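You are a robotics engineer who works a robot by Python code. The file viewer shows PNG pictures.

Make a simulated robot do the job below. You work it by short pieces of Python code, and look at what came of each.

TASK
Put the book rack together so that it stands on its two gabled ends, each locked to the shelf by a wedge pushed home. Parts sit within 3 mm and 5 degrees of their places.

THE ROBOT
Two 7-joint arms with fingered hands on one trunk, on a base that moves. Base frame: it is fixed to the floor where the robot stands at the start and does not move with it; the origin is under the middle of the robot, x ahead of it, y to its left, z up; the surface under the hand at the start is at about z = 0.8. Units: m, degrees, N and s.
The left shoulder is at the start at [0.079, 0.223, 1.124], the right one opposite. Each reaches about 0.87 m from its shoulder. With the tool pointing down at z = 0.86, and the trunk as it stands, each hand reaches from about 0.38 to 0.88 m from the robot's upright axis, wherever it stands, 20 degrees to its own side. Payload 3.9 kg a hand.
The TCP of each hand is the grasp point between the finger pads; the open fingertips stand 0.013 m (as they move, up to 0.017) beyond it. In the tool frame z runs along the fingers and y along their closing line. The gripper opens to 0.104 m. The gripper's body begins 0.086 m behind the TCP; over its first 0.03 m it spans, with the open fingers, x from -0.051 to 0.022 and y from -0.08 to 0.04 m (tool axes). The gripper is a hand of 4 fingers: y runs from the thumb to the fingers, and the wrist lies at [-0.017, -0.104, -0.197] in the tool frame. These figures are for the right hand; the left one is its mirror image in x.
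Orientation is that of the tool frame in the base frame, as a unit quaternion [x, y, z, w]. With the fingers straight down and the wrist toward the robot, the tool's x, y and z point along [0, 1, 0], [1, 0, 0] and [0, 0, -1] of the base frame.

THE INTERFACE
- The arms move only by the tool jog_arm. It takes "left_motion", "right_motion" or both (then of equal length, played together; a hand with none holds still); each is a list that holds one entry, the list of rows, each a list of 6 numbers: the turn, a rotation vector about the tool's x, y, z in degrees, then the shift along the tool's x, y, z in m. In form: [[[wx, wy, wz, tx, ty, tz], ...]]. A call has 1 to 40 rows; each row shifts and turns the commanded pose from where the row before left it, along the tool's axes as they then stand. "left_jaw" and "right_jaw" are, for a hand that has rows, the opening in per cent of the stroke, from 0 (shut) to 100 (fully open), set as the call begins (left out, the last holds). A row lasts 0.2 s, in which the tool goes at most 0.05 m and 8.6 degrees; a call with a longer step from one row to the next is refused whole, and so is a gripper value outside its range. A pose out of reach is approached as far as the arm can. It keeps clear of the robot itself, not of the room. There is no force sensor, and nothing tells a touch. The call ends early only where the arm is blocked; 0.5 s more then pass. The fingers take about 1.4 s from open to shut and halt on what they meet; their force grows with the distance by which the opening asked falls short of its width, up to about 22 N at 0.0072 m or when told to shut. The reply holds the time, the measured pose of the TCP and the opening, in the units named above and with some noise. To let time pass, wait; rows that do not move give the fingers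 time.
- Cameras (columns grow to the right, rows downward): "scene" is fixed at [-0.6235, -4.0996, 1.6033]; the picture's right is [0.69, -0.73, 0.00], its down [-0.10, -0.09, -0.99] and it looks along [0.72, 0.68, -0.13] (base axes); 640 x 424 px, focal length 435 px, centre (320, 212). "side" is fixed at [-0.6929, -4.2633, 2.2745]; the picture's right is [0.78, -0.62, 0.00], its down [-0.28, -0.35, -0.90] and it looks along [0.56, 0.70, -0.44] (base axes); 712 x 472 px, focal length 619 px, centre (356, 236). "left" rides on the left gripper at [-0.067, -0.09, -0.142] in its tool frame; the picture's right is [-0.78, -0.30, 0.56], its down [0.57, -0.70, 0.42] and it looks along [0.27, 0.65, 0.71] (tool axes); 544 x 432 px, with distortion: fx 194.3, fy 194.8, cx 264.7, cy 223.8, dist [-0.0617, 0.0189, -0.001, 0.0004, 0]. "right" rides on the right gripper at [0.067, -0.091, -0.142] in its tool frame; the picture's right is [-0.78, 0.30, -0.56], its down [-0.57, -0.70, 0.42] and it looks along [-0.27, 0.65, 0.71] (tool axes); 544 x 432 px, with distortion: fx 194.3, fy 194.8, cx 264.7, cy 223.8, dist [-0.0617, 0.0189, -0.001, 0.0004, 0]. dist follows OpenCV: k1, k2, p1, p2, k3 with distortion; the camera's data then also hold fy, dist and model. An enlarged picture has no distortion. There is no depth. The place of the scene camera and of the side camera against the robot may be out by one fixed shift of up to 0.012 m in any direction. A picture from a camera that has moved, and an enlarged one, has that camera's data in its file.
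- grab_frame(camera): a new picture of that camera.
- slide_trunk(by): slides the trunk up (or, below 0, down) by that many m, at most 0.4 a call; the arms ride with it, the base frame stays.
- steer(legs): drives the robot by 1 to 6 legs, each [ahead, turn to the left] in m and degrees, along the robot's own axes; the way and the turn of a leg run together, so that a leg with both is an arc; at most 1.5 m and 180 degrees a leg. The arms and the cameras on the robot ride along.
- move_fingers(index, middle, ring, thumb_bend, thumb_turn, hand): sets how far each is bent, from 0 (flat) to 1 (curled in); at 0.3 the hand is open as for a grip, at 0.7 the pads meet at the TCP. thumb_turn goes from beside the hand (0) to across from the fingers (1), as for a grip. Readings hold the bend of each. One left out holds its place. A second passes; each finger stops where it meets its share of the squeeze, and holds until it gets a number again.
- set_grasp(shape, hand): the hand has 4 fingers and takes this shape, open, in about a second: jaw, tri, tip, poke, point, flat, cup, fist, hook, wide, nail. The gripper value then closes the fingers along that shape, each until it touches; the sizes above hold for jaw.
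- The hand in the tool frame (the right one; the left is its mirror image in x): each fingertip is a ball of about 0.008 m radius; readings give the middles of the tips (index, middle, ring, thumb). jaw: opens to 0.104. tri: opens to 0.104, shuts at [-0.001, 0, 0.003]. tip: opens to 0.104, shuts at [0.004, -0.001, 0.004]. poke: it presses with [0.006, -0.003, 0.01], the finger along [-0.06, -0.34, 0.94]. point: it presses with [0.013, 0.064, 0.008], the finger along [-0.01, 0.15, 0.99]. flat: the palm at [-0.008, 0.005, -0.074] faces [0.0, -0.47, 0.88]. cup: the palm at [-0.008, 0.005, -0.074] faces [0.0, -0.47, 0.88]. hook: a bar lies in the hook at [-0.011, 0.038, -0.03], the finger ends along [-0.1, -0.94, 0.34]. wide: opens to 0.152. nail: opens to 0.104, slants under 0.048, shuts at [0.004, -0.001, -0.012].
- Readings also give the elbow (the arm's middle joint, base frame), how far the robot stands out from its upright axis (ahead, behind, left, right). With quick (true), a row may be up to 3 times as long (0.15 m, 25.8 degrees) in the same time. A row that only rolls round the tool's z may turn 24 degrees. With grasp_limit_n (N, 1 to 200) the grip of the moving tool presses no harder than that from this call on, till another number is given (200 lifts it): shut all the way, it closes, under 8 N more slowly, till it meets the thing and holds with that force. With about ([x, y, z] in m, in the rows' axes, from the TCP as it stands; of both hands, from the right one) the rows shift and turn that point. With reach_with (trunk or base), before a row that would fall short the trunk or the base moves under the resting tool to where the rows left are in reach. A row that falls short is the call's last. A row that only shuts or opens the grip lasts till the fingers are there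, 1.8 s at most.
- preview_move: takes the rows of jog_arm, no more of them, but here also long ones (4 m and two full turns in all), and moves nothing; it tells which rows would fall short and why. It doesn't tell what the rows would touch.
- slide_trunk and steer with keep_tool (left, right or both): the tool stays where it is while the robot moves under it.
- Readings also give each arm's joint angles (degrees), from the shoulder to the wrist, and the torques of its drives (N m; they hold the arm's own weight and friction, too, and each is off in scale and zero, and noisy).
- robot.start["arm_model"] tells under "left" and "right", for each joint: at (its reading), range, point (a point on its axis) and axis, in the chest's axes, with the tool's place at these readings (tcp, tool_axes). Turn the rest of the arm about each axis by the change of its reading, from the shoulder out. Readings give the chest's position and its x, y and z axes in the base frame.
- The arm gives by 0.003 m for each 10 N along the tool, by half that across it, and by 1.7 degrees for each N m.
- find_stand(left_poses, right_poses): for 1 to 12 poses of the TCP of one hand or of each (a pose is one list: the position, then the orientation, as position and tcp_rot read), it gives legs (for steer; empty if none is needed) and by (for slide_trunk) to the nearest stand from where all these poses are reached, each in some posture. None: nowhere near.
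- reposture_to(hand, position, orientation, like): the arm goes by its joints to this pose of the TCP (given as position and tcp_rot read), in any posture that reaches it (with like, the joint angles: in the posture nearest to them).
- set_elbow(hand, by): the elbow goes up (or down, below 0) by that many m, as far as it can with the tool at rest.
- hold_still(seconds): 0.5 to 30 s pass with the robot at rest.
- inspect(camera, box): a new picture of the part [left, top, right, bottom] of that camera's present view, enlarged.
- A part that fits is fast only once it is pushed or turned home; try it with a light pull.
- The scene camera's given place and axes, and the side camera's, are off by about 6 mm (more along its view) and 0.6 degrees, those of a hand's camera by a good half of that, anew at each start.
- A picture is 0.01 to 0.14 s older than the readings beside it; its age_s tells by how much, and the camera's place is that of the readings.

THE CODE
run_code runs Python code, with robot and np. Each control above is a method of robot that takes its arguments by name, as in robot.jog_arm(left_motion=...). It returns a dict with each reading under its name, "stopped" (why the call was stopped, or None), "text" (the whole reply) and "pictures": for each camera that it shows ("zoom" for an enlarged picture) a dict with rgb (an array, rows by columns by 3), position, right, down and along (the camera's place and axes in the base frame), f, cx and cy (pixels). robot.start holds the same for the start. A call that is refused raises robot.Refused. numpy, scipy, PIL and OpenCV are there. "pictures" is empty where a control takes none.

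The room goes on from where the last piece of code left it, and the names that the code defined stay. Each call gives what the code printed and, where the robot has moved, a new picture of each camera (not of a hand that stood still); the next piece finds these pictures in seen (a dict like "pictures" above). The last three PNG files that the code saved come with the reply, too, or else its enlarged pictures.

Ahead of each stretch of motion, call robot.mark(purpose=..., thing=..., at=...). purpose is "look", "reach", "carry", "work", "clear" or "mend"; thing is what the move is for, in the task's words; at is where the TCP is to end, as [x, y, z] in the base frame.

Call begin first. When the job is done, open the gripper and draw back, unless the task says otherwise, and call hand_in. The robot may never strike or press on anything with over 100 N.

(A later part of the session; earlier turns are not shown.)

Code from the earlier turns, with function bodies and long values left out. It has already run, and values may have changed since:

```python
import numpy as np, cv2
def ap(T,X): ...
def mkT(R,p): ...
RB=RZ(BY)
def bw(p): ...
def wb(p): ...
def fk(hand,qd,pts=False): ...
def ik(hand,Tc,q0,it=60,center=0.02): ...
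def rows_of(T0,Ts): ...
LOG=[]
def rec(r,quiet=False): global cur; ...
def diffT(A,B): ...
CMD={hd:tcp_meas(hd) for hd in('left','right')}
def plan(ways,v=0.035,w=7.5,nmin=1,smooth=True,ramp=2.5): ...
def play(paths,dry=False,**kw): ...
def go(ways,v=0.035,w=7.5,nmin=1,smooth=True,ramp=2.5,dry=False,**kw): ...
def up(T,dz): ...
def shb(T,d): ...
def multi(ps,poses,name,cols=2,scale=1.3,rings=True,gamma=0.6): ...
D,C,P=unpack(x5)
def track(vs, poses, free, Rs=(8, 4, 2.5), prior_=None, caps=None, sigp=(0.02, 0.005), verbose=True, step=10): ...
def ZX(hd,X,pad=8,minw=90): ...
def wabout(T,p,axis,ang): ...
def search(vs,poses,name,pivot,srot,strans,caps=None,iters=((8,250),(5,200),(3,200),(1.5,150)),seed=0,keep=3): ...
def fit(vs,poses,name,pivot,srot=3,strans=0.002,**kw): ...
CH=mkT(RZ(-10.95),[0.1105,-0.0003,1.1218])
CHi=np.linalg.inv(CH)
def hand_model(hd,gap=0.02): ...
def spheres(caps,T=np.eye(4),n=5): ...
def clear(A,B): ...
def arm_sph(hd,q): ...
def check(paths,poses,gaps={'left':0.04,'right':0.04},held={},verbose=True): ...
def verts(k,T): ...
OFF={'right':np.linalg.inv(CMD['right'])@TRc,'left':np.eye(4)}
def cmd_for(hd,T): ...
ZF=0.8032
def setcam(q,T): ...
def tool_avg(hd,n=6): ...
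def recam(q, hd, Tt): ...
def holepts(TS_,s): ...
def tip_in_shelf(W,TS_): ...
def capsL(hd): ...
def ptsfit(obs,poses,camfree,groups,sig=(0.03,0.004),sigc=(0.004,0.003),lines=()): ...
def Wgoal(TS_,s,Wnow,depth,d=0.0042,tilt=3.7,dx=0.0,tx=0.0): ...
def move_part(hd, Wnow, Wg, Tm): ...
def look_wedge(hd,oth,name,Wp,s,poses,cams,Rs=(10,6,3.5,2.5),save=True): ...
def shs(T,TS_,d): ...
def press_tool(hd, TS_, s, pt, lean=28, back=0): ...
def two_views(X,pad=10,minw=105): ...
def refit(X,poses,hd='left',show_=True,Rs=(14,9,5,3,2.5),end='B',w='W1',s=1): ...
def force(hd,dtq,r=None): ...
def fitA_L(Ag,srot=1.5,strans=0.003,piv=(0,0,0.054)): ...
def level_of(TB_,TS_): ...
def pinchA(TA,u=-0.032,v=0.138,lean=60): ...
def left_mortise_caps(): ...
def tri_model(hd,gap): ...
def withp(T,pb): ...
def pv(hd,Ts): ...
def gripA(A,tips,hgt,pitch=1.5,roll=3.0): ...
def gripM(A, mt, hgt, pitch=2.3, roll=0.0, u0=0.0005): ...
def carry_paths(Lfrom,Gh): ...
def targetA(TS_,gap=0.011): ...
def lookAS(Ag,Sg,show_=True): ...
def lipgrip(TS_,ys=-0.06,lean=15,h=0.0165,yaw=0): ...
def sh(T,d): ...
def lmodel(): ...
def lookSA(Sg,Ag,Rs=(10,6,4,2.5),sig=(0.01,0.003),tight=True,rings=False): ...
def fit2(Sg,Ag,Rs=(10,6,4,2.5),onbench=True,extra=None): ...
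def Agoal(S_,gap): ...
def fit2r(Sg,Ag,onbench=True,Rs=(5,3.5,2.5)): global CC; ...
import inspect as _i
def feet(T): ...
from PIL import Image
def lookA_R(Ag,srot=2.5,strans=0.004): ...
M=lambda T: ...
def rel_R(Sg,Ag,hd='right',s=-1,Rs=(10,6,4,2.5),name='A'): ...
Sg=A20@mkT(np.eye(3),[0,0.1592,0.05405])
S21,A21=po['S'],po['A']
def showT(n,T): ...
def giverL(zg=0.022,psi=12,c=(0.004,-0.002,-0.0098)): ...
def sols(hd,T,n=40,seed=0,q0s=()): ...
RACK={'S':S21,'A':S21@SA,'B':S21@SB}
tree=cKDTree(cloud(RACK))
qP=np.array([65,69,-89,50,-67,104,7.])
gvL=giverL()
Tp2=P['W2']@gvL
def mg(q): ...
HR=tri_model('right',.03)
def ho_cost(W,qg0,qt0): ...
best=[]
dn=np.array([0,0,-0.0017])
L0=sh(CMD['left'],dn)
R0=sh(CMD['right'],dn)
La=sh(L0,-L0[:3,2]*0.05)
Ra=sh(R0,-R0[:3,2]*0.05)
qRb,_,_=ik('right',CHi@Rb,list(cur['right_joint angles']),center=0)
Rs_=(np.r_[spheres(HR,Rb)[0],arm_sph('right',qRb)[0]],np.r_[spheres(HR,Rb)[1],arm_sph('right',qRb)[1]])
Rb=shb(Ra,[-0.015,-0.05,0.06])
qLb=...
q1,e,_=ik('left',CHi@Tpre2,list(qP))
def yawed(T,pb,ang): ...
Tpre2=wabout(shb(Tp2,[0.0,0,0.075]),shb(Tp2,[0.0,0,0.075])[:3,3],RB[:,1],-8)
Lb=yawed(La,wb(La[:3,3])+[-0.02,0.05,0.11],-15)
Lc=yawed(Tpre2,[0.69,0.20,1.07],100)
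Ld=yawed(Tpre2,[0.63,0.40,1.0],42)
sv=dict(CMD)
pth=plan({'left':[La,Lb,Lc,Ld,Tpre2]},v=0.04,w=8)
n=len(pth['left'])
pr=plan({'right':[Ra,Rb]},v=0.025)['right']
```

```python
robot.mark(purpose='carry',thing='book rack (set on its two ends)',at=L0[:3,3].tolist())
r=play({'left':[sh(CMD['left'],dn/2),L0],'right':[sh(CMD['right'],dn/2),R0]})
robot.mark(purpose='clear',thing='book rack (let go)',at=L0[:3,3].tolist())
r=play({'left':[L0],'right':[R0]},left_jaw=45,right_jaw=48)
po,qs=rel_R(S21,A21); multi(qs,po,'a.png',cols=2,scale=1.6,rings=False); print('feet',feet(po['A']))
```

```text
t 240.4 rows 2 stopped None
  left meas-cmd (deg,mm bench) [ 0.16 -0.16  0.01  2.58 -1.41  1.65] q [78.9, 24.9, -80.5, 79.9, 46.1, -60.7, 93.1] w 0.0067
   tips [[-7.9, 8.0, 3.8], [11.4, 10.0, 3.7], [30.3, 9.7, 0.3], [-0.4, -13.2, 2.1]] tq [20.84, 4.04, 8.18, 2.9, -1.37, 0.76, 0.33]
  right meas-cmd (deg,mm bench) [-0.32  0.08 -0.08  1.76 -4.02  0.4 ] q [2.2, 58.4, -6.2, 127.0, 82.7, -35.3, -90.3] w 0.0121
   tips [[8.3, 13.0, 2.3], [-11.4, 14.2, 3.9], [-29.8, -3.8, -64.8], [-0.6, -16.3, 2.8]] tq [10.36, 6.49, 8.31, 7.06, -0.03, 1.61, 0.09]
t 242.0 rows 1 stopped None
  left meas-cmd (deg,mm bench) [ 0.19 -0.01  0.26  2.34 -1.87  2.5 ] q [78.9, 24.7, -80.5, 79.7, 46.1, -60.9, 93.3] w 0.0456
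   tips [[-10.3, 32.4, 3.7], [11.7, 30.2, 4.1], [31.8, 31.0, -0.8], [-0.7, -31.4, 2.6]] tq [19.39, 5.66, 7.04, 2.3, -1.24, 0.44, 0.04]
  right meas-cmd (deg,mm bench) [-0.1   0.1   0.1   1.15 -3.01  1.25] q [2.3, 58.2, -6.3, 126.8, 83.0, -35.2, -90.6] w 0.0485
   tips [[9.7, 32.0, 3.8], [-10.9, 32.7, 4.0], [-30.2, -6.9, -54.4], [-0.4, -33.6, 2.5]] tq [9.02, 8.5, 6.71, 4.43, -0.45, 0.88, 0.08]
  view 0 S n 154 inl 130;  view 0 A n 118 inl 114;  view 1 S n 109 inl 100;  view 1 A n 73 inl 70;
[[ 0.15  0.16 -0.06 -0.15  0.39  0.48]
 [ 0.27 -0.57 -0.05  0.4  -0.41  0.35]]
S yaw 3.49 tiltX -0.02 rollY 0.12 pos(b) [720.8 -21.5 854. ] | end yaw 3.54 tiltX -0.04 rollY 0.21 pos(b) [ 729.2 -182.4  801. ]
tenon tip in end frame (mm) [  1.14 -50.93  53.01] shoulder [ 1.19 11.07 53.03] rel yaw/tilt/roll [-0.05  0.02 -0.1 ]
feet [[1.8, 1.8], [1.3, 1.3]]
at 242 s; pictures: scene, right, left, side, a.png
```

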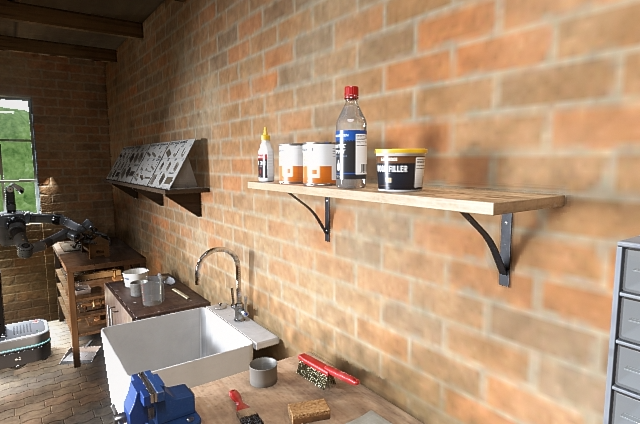

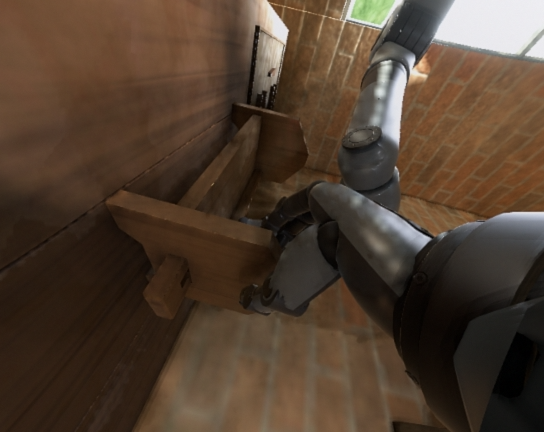

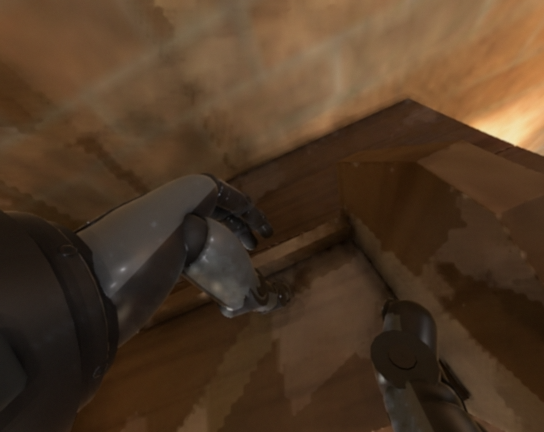

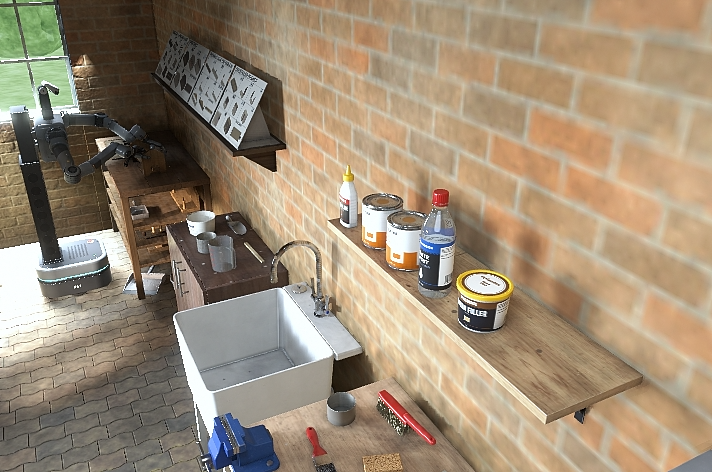

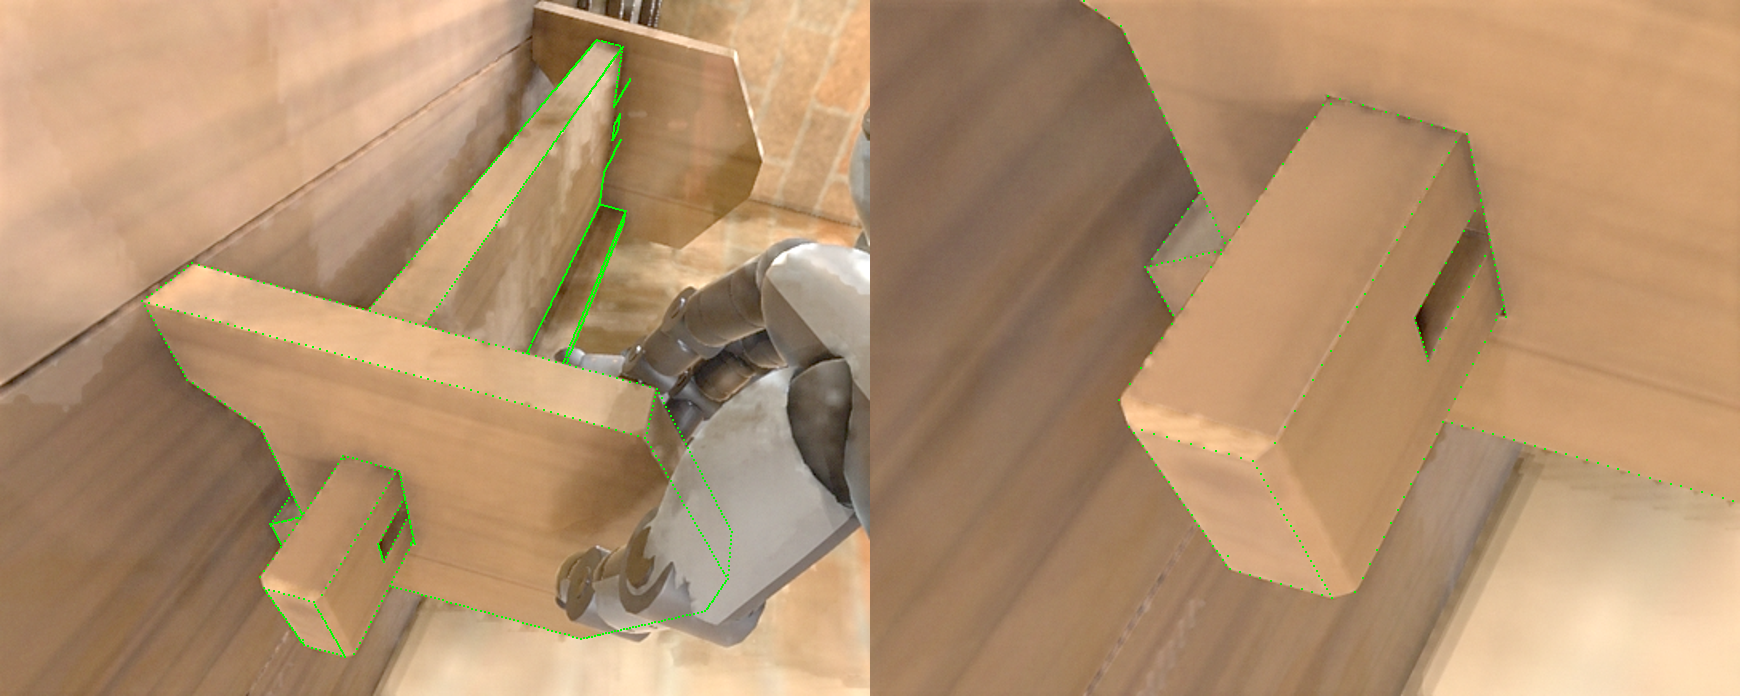

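```python
def bright(q,name,sc=2):
    im=q['rgb'].astype(float); im=np.clip(im*255/np.percentile(im,99.5),0,255).astype(np.uint8)
    Image.fromarray(im).resize((int(im.shape[1]*sc),int(im.shape[0]*sc)),Image.LANCZOS).save(name)
q=ZX('left',ap(Sg,[[x,-0.15,z] for x in(0.0,0.065) for z in(0.009,0.035)]),pad=6,minw=80); bright(q,'b.png')
S22,A22=po['S'],po['A']
```

```text
at 242 s; pictures: b.png
```

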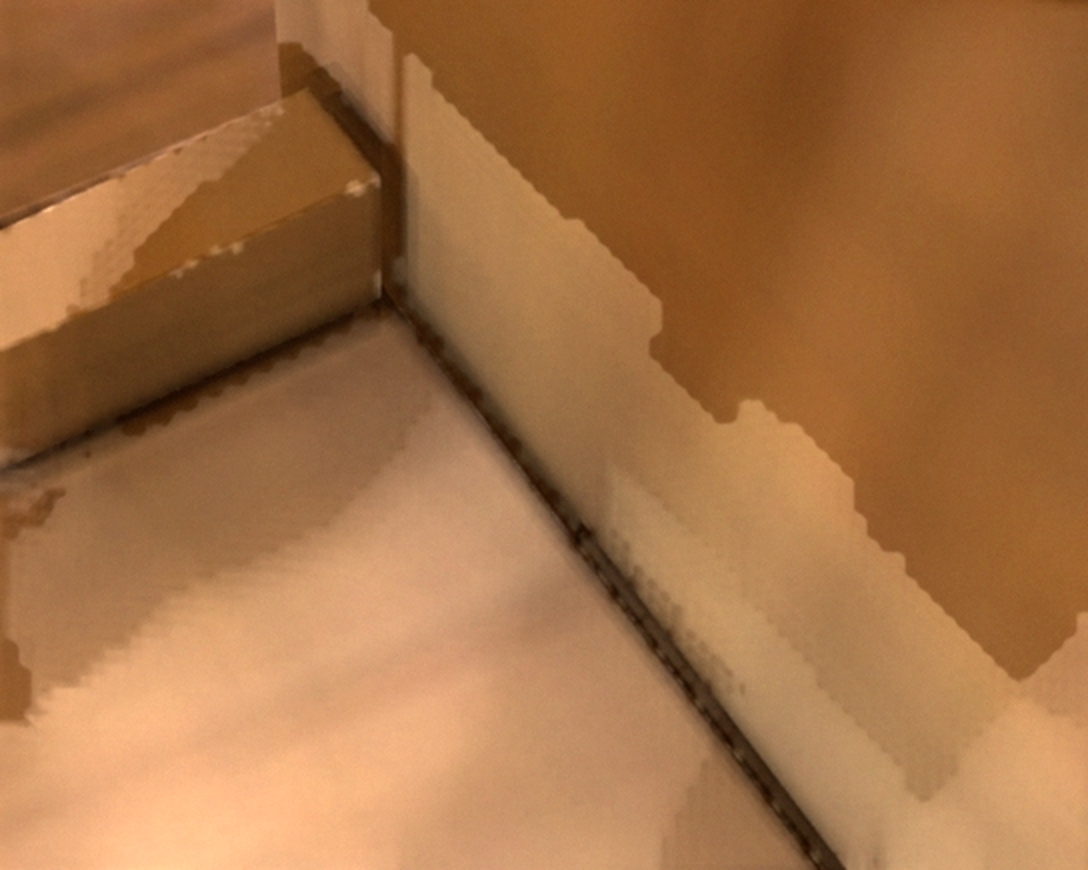

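```python
robot.mark(purpose='reach',thing='second wedge',at=Tpre2[:3,3].tolist())
r=play(pth)
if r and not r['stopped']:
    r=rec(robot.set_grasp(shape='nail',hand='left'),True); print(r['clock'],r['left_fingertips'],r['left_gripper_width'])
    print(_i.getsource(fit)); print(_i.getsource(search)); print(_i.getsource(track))
```

```text
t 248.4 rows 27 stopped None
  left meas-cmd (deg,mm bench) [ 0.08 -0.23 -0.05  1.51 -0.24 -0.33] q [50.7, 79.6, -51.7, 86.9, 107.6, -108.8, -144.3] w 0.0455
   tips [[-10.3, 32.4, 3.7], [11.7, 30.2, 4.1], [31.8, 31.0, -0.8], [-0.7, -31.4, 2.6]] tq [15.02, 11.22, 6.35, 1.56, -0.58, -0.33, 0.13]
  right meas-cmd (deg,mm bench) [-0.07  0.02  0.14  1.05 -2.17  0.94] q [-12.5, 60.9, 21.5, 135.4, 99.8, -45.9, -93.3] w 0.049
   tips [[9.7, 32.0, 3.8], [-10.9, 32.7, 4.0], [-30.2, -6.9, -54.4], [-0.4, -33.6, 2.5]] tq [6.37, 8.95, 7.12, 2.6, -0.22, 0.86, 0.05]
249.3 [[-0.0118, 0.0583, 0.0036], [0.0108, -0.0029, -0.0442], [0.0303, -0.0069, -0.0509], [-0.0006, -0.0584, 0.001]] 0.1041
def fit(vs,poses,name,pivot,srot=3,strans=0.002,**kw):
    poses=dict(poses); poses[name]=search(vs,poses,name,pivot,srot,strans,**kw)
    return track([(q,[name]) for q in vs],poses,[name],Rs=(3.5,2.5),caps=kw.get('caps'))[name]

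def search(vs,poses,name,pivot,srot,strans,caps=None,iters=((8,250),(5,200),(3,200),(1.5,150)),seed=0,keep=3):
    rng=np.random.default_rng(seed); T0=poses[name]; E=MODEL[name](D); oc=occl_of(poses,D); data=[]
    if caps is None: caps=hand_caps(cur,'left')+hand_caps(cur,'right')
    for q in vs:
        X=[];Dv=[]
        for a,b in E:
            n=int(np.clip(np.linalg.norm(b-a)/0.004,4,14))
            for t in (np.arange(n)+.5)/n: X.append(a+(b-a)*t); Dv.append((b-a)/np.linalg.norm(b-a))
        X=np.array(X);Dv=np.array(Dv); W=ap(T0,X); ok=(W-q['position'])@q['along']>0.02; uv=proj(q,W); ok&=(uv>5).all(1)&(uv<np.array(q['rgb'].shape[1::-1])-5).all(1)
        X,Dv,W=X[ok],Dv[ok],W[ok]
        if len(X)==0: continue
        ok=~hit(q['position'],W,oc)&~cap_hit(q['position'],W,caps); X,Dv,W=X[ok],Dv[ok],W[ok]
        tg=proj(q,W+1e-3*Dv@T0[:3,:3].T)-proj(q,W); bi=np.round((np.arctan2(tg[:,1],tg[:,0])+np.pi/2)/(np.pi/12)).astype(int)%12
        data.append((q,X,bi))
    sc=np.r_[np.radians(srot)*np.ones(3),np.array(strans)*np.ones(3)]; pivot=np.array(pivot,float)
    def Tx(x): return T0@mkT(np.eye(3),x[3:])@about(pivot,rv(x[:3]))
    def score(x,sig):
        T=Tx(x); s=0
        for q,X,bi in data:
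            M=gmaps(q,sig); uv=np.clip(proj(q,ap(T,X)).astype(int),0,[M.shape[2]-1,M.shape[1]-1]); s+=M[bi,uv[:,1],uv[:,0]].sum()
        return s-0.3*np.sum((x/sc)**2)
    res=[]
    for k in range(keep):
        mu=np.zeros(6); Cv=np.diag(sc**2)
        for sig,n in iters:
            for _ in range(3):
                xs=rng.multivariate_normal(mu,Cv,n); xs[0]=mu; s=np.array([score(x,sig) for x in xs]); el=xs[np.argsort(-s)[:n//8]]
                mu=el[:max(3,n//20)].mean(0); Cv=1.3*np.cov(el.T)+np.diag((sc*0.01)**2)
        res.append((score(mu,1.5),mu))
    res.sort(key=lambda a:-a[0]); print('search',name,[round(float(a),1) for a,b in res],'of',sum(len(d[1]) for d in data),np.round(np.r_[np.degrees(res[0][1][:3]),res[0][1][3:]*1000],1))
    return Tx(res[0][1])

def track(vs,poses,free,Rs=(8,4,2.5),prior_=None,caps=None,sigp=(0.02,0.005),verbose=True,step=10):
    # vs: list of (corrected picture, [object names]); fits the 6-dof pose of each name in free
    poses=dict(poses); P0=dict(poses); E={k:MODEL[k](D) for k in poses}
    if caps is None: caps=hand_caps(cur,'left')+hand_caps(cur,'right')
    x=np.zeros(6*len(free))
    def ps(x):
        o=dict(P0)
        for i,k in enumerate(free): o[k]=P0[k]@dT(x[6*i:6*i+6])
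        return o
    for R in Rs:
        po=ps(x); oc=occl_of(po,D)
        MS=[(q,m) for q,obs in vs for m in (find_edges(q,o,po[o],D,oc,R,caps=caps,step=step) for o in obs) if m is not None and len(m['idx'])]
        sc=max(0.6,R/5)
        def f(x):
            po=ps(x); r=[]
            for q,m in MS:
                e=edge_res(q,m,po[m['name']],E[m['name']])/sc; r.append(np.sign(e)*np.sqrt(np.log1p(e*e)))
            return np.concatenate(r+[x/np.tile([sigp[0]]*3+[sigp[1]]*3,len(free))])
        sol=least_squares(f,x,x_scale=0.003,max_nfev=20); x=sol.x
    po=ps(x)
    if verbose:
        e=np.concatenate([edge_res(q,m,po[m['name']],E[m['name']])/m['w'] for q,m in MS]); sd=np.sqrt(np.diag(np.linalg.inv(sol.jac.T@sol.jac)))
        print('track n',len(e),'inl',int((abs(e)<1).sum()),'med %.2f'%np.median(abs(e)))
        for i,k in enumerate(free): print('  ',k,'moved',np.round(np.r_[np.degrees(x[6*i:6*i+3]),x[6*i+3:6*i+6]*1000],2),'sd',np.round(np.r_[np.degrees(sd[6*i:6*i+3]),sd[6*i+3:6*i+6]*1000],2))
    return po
at 249 s; pictures: scene, right, left, side
```

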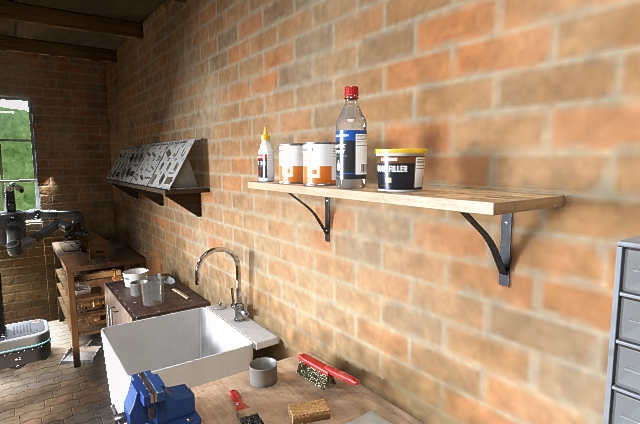

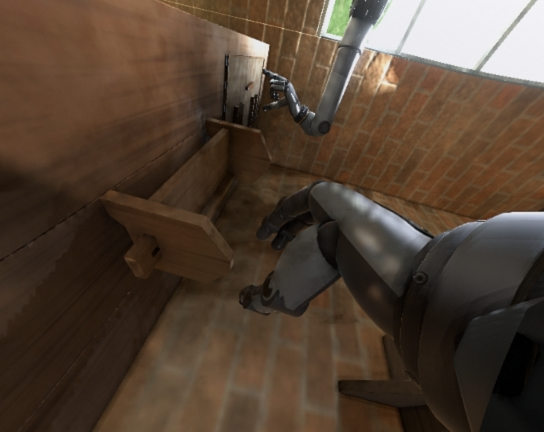

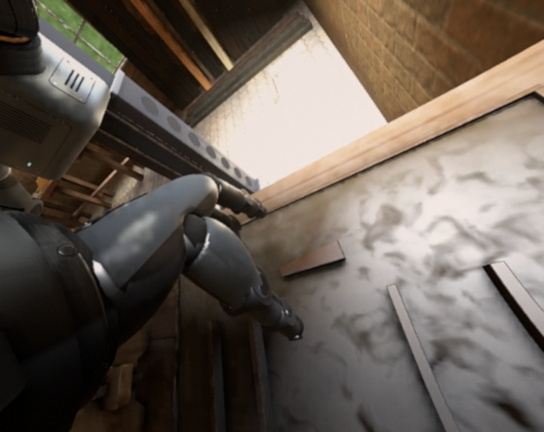

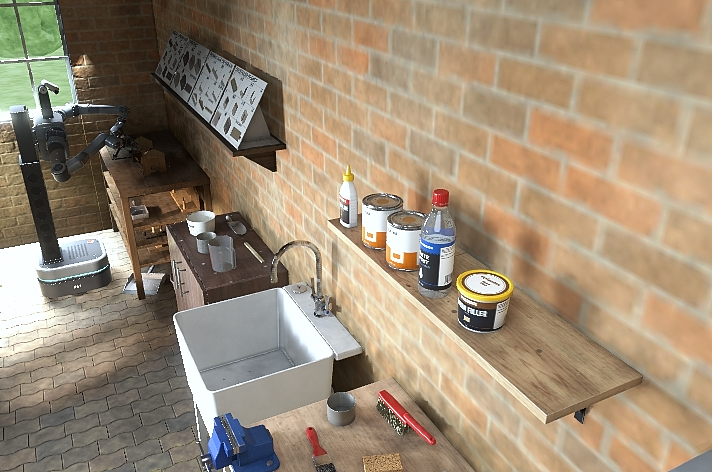

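```python
TLm=tool_avg('left'); q=recam(ZX('left',verts('W2',P['W2']),pad=14,minw=110),'left',TLm)
W2f=search([q],{'W2':P['W2']},'W2',np.array([0,0,0.04]),1.5,0.003,caps=[])
W2f=track([(q,['W2'])],{'W2':W2f},['W2'],Rs=(6,3.5,2.5),caps=[])['W2']
showT('W2 old',P['W2']); showT('W2 fit',W2f); showT('TLm',TLm); print('TLm-cmd',np.round(diffT(CMD['left'],TLm),2),'ZF',ZF)
multi([q],{'W2':W2f},'a.png',cols=1,scale=2,rings=False)
for i in range(28,39):
    l=LOG[i]; print(i,l['clock'],np.round(wb(l['right_position'])*1000,1),l['right_gripper_width'],l['right_fingertips'][0],l['right_fingertips'][3],l['right_joint torques'])
print('OFF',{h_:np.round(diffT(np.eye(4),OFF[h_]),2) for h_ in OFF})
```

```text
search W2 [43.9, 43.8, 43.0] of 68 [ 0.2 -0.4 -0.1 -0.2  1.6  0.8]
track n 112 inl 98 med 0.14
   W2 moved [ 1.29  0.48  0.85  0.44 -2.12  0.53] sd [0.26 0.07 0.18 0.06 0.23 0.07]
W2 old p [599.1 451.7 809.9] x [1.   0.07 0.  ] y [ 0.  0. -1.] z [-0.07  1.    0.  ]
W2 fit p [599.5 453.  810.3] x [ 1.    0.07 -0.01] y [-0.02  0.02 -1.  ] z [-0.07  1.    0.03]
TLm p [598.6 469.5 874.7] x [ 0.27 -0.96  0.04] y [-0.95 -0.28 -0.14] z [ 0.14  0.   -0.99]
TLm-cmd [ 0.1  -0.22 -0.07  1.85  0.32 -0.36] ZF 0.8032
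28 56.0 [773.6  63.9 865.8] 0.0036 [0.0083, 0.0104, 0.004] [0.0002, -0.014, 0.003] [20.48, 2.42, 8.68, 5.77, -0.8, 0.5, 0.3]
29 62.3 [561.8 342.2 874.9] 0.0354 [0.0091, 0.0262, 0.0039] [-0.0005, -0.0265, 0.0041] [12.57, -0.43, 8.37, 3.21, -1.34, 0.28, -0.05]
30 63.2 [561.8 342.1 874.9] 0.1031 [0.0122, 0.0576, 0.0025] [0.0004, -0.0592, 0.0026] [12.74, -1.06, 8.2, 3.37, -1.35, 0.14, -0.01]
31 64.1 [561.8 342.2 874.8] 0.1036 [0.0122, 0.0576, 0.0025] [-0.0001, -0.06, 0.001] [12.37, -0.9, 7.93, 3.42, -1.3, 0.13, 0.03]
32 70.1 [558.1 343.4 818.8] 0.029 [0.0092, 0.0218, 0.0037] [0.0002, -0.0221, 0.0037] [9.8, 1.38, 4.8, 0.62, 0.13, -0.24, -0.28]
33 87.3 [555.3 292.4 846. ] 0.0296 [0.0092, 0.0218, 0.0037] [0.0, -0.0233, 0.0024] [13.43, 4.85, 7.67, -1.62, -1.13, -0.42, 0.0]
34 88.5 [555.4 292.6 846.1] 0.0954 [0.0127, 0.0571, 0.0028] [-0.0001, -0.0587, 0.0009] [12.97, 5.62, 8.06, -1.6, -1.2, -0.4, 0.0]
35 95.0 [557.9 291.9 835.9] 0.0296 [0.0092, 0.017, -0.0131] [-0.0007, -0.0254, -0.013] [13.05, 5.37, 8.02, -0.95, -1.29, -0.38, 0.05]
36 102.7 [559.3 290.8 800.4] 0.0276 [0.0093, 0.0202, -0.0119] [-0.0002, -0.0214, -0.0131] [10.06, 3.7, 5.57, -0.09, -0.53, 0.16, 0.04]
37 106.3 [559.3 292.9 800.2] 0.018 [0.0084, 0.013, -0.0117] [0.0015, -0.018, -0.0145] [10.6, 3.91, 4.78, -0.97, -0.48, -0.26, -0.06]
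38 108.1 [556.7 292.  829.4] 0.0092 [0.0087, 0.01, -0.0119] [0.0008, -0.0154, -0.0123] [13.23, 5.36, 7.58, -0.71, -1.14, -0.47, 0.05]
OFF {'right': array([-0.13, -0.  , -0.08, -0.54, -1.71, -0.43]), 'left': array([-0.11,  0.03, -0.03, -0.76,  1.48, -0.73])}
at 249 s; pictures: a.png
```

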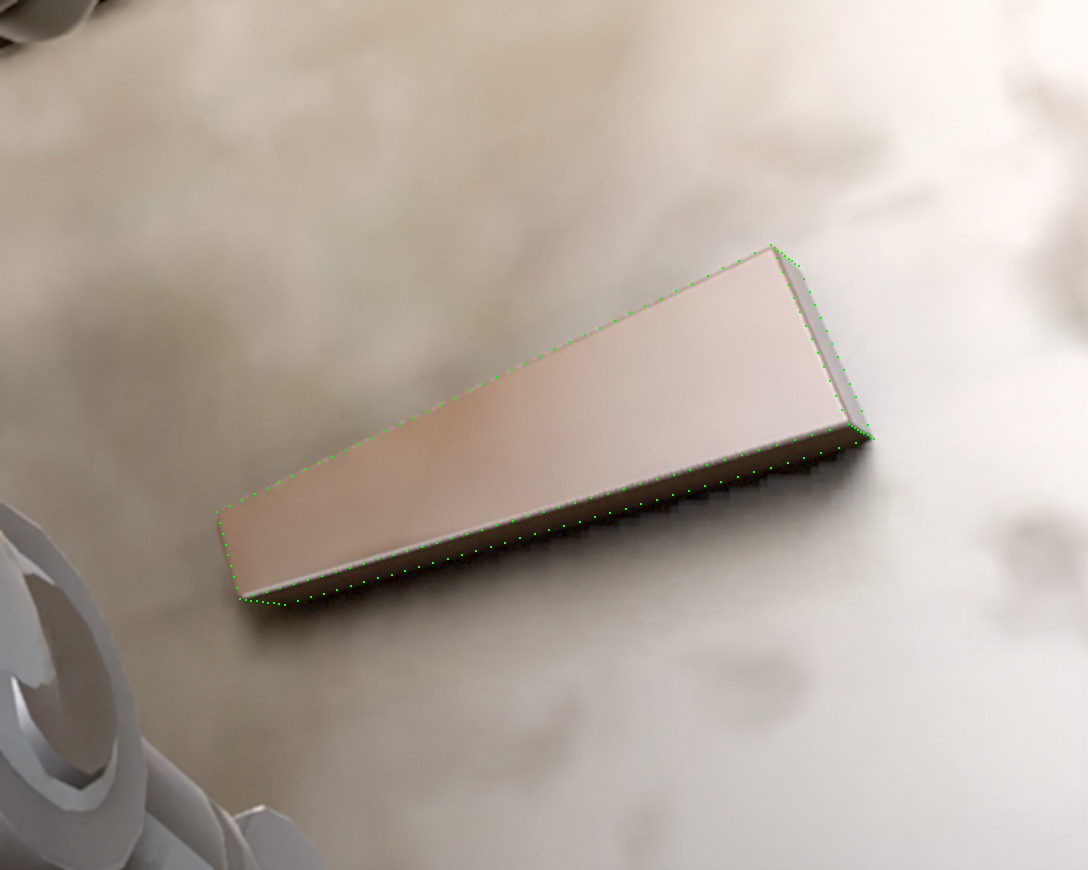

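```python
def flatW(W,z):
    zz=W[:3,2].copy(); zz[2]=0; zz/=np.linalg.norm(zz); y=np.array([0,0,-1.]); p=W[:3,3].copy(); p[2]=z
    return mkT(np.c_[np.cross(y,zz),y,zz],p)
W2p=flatW(W2f,0.8100); Tp2=W2p@gvL
Tc2=Tp2@np.linalg.inv(TLm)@CMD['left']; Tc2=sh(Tp2,CMD['left'][:3,3]-TLm[:3,3])
T1=sh(Tc2,np.array([0,0,0.022])); showT('T1',T1)
robot.mark(purpose='reach',thing='second wedge',at=Tc2[:3,3].tolist())
r=go({'left':[T1]},v=0.01,w=3,nmin=8,left_jaw=26)
TLm=tool_avg('left'); print('tool vs goal',np.round(diffT(Tp2,TLm),2))
q=recam(ZX('left',verts('W2',W2p),pad=22,minw=130),'left',TLm)
W2g=track([(q,['W2'])],{'W2':W2p},['W2'],Rs=(8,5,3.5,2.5),caps=capsL('left'))['W2']; showT('W2',W2g)
print('tips in wedge frame',np.round(ap(np.linalg.inv(W2g)@TLm,np.array(cur['left_fingertips'])[[0,3]])*1000,1))
multi([q],{'W2':W2g},'a.png',cols=1,scale=2,rings=False)
```

```text
T1 p [595.3 470.2 822.6] x [ 0.28 -0.96  0.  ] y [-0.96 -0.28  0.  ] z [ 0.  0. -1.]
t 251.4 rows 8 stopped None
  left meas-cmd (deg,mm bench) [ 0.26 -0.37  0.09  1.25 -1.06 -0.35] q [53.7, 70.9, -59.9, 75.6, 105.9, -111.1, -147.2] w 0.0258
   tips [[-8.6, 18.4, -11.9], [10.7, -4.2, -45.8], [29.9, -7.3, -54.2], [-1.1, -21.0, -13.9]] tq [15.19, 11.87, 6.13, 2.05, -0.5, -0.33, 0.05]
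tool vs goal [ 0.34 -0.37  0.11 -1.32 -1.   22.22]
track n 90 inl 78 med 0.44
   W2 moved [ -0.14  -0.56  -6.84   4.71 -10.44   1.35] sd [0.25 0.16 0.26 0.23 0.4  0.07]
W2 p [604.1 454.6 820.4] x [0.99 0.08 0.12] y [ 0.12  0.01 -0.99] z [-0.08  1.   -0.  ]
tips in wedge frame [[-25.1 -16.9  20.1]
 [ 15.  -14.4  20.7]]
at 251 s; pictures: scene, left, side, a.png
```

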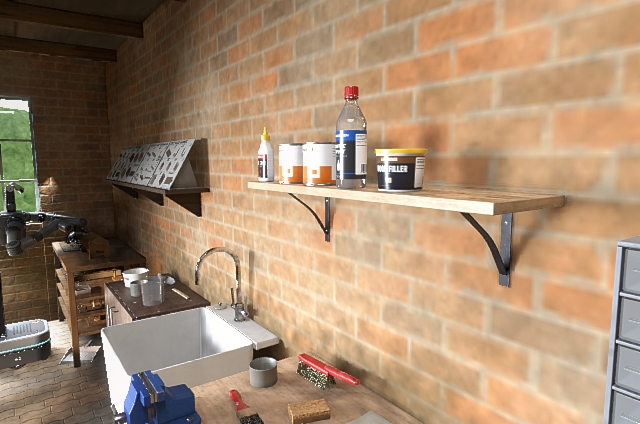

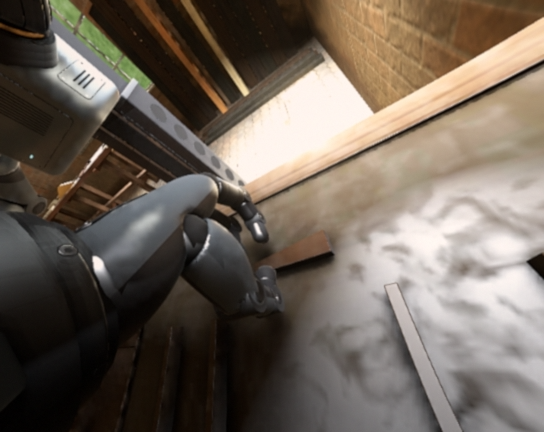

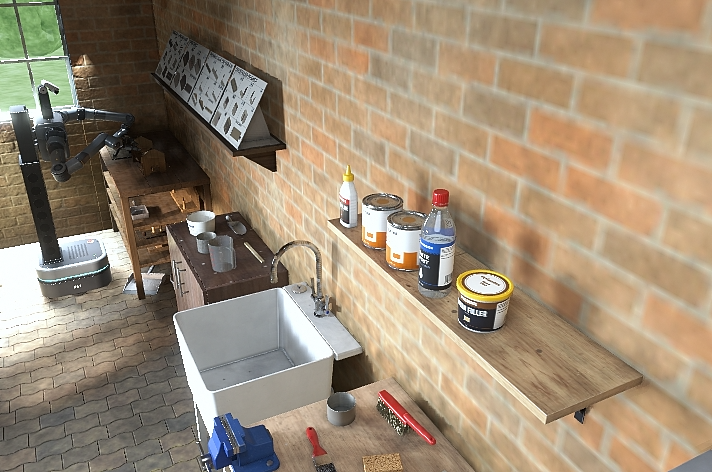

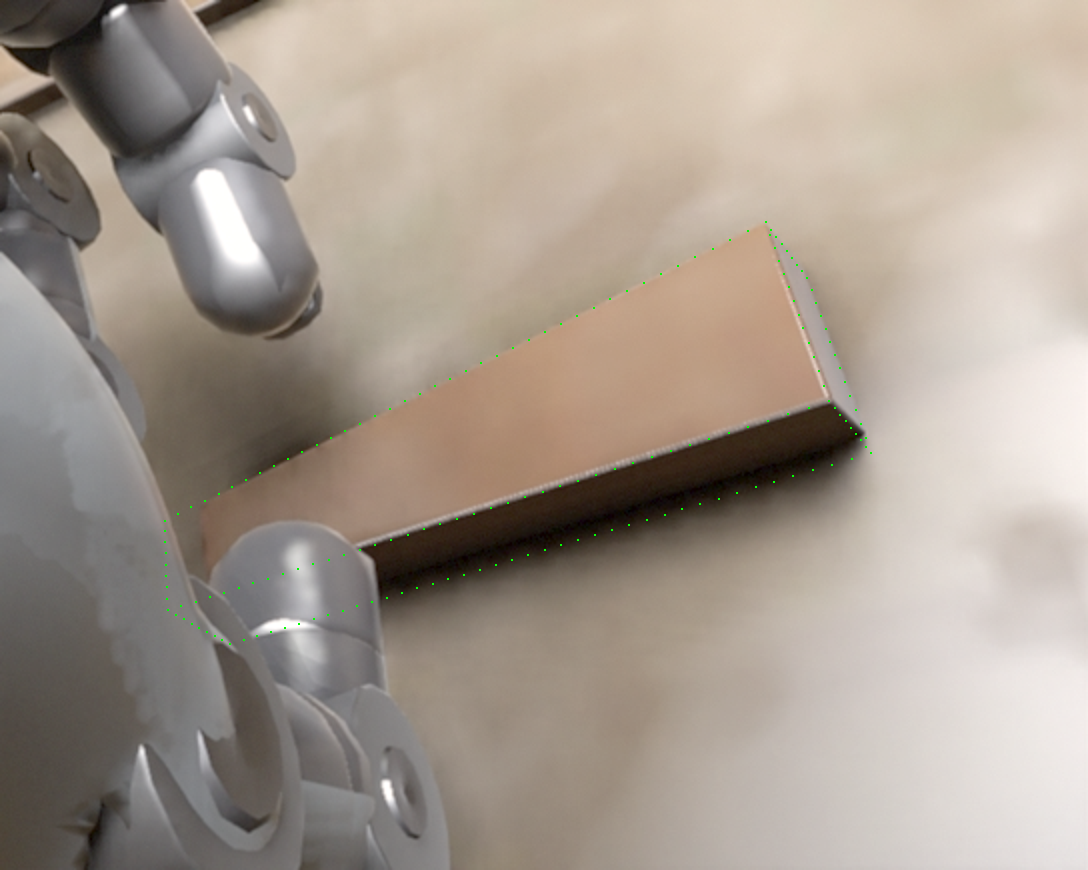

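```python
W2g=track([(q,['W2'])],{'W2':W2p},['W2'],Rs=(4,2.5),caps=capsL('left'),sigp=(0.003,0.0006))['W2']; showT('W2',W2g)
print('tips in wedge frame',np.round(ap(np.linalg.inv(W2p)@TLm,np.array(cur['left_fingertips'])[[0,3]])*1000,1))
multi([q],{'W2':W2p},'a.png',cols=1,scale=2,rings=False)
print(pv('left',[sh(CMD['left'],np.array([0,0,-0.022]))]))
```

```text
track n 64 inl 42 med 0.72
   W2 moved [ 0.02  0.03  0.08  0.82  0.18 -0.31] sd [0.16 0.11 0.15 0.21 0.48 0.09]
W2 p [600.3 452.7 809.8] x [ 1.    0.07 -0.  ] y [-0.  0. -1.] z [-0.07  1.    0.  ]
tips in wedge frame [[-22.4 -24.2  21.3]
 [ 17.7 -26.5  22.2]]
every row is in reach
at 251 s; pictures: scene, side, a.png
```

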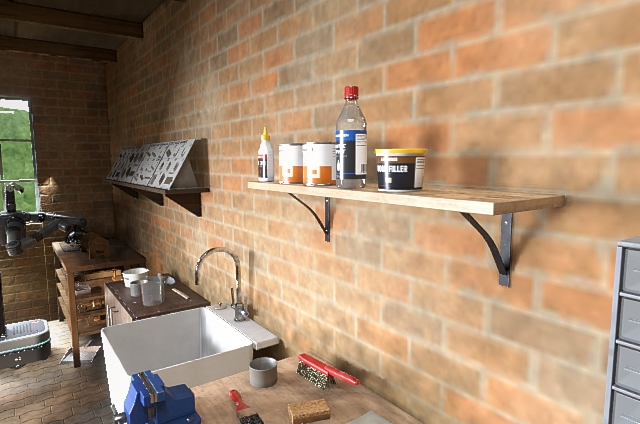

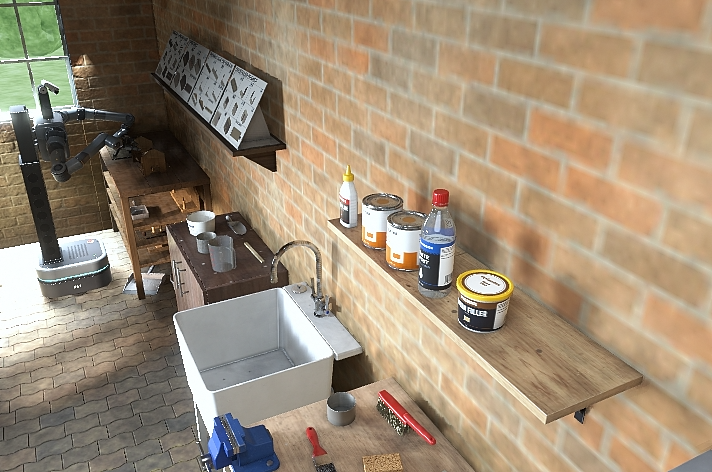

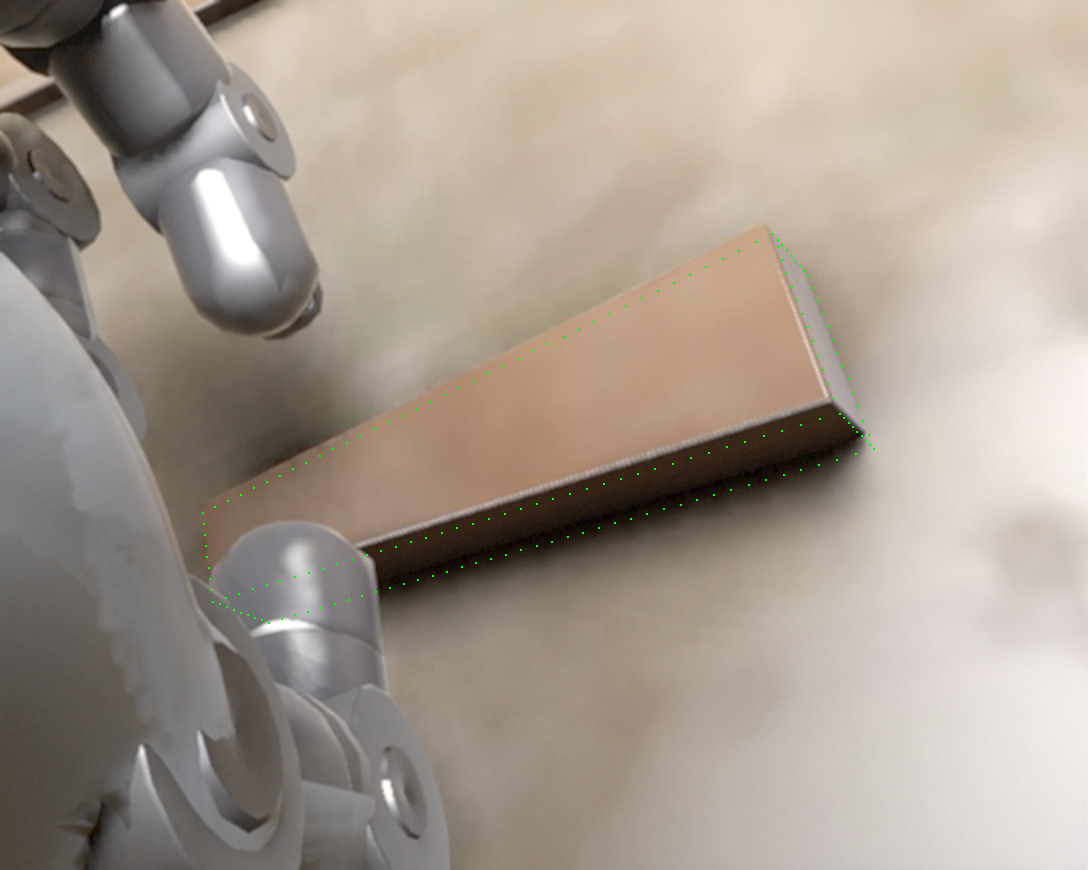

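```python
tq0=np.array(cur['left_joint torques'])
T2=shb(CMD['left'],[0.0008,0.0006,-0.0222])
r=go({'left':[T2]},v=0.006,nmin=5)
TLm=tool_avg('left'); print('tool vs goal',np.round(diffT(Tp2,TLm),2),'F',force('left',np.array(cur['left_joint torques'])-tq0))
print('tips in wedge frame',np.round(ap(np.linalg.inv(W2p)@TLm,np.array(cur['left_fingertips'])[[0,3]])*1000,1))
q=recam(ZX('left',verts('W2',W2p),pad=22,minw=130),'left',TLm); multi([q],{'W2':W2p},'a.png',cols=1,scale=2,rings=False)
```

```text
t 253.1 rows 7 stopped None
  left meas-cmd (deg,mm bench) [ 0.26 -0.4   0.15  0.93 -0.83  1.71] q [52.6, 68.8, -60.5, 73.2, 104.3, -109.6, -148.6] w 0.0271
   tips [[-9.3, 19.6, -11.8], [10.7, -4.2, -45.8], [29.9, -7.3, -54.2], [-0.2, -22.1, -13.6]] tq [15.46, 11.16, 5.86, 1.86, -0.58, -0.32, 0.08]
tool vs goal [ 0.35 -0.42  0.14 -0.28 -0.23  2.65] F [ 0.3 -0.2 -0.4]
tips in wedge frame [[-22.6  -4.5  22.4]
 [ 20.   -6.6  22.2]]
at 253 s; pictures: scene, left, side, a.png
```

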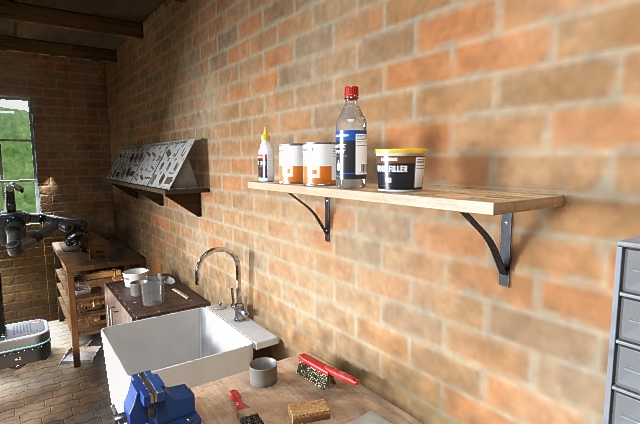

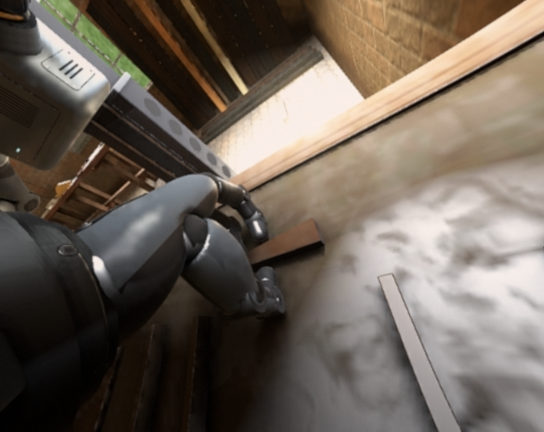

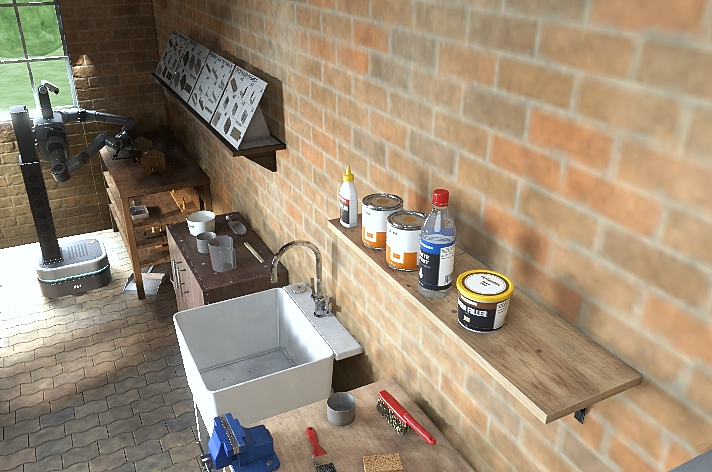

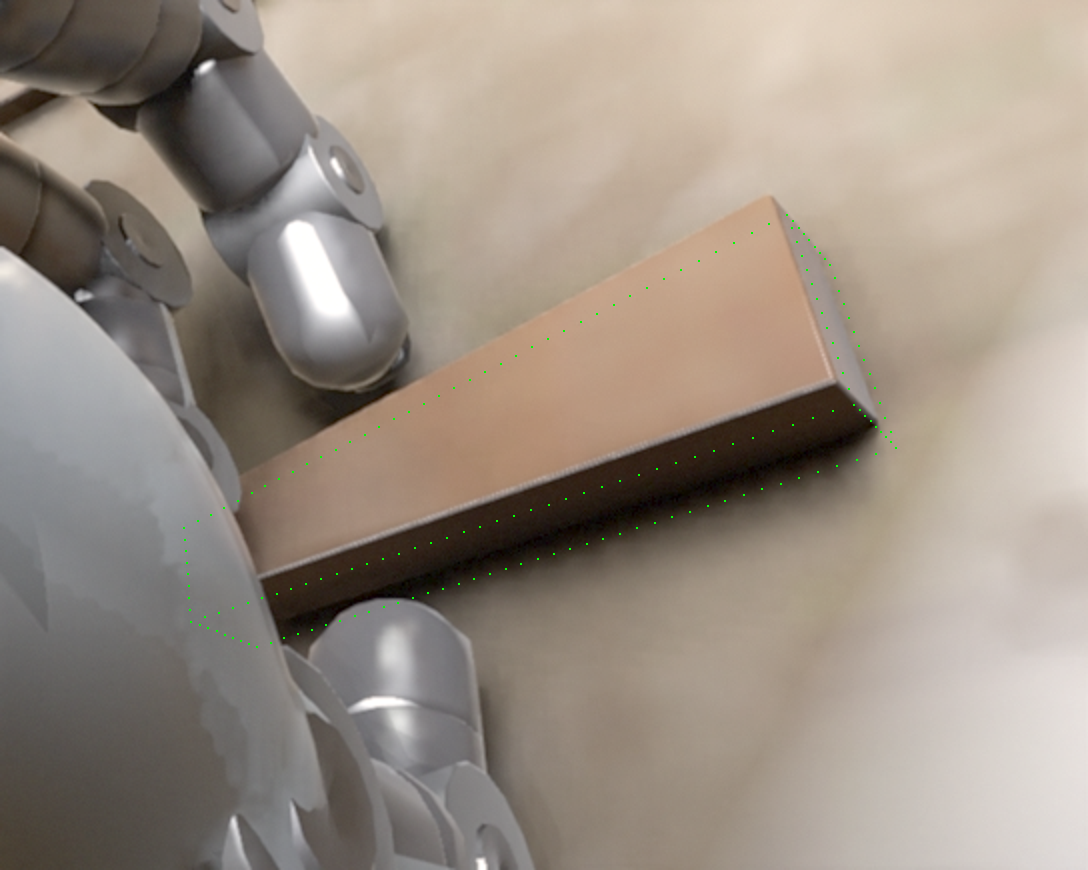

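```python
tq1=np.array(cur['left_joint torques'])
T2=shb(CMD['left'],[-0.0005,0,-0.0024])
r=go({'left':[T2]},v=0.006,nmin=2)
TLm=tool_avg('left'); print('tool vs goal',np.round(diffT(Tp2,TLm),2),'F',force('left',np.array(cur['left_joint torques'])-tq1))
q=recam(ZX('left',verts('W2',W2p),pad=22,minw=130),'left',TLm); multi([q],{'W2':W2p},'a.png',cols=1,scale=2,rings=False)
```

```text
t 253.9 rows 3 stopped None
  left meas-cmd (deg,mm bench) [ 0.19 -0.25  0.18  2.   -0.44  3.28] q [52.5, 68.5, -60.4, 72.6, 104.3, -109.7, -148.9] w 0.0277
   tips [[-9.3, 19.6, -11.8], [10.7, -4.2, -45.8], [29.9, -7.3, -54.2], [-0.9, -21.5, -13.0]] tq [13.36, 10.57, 4.34, 1.52, -0.31, -0.04, 0.01]
tool vs goal [ 0.25 -0.28  0.12  0.68 -0.11  1.19] F [-1.1  0.1 -4.4]
at 254 s; pictures: scene, side, a.png
```

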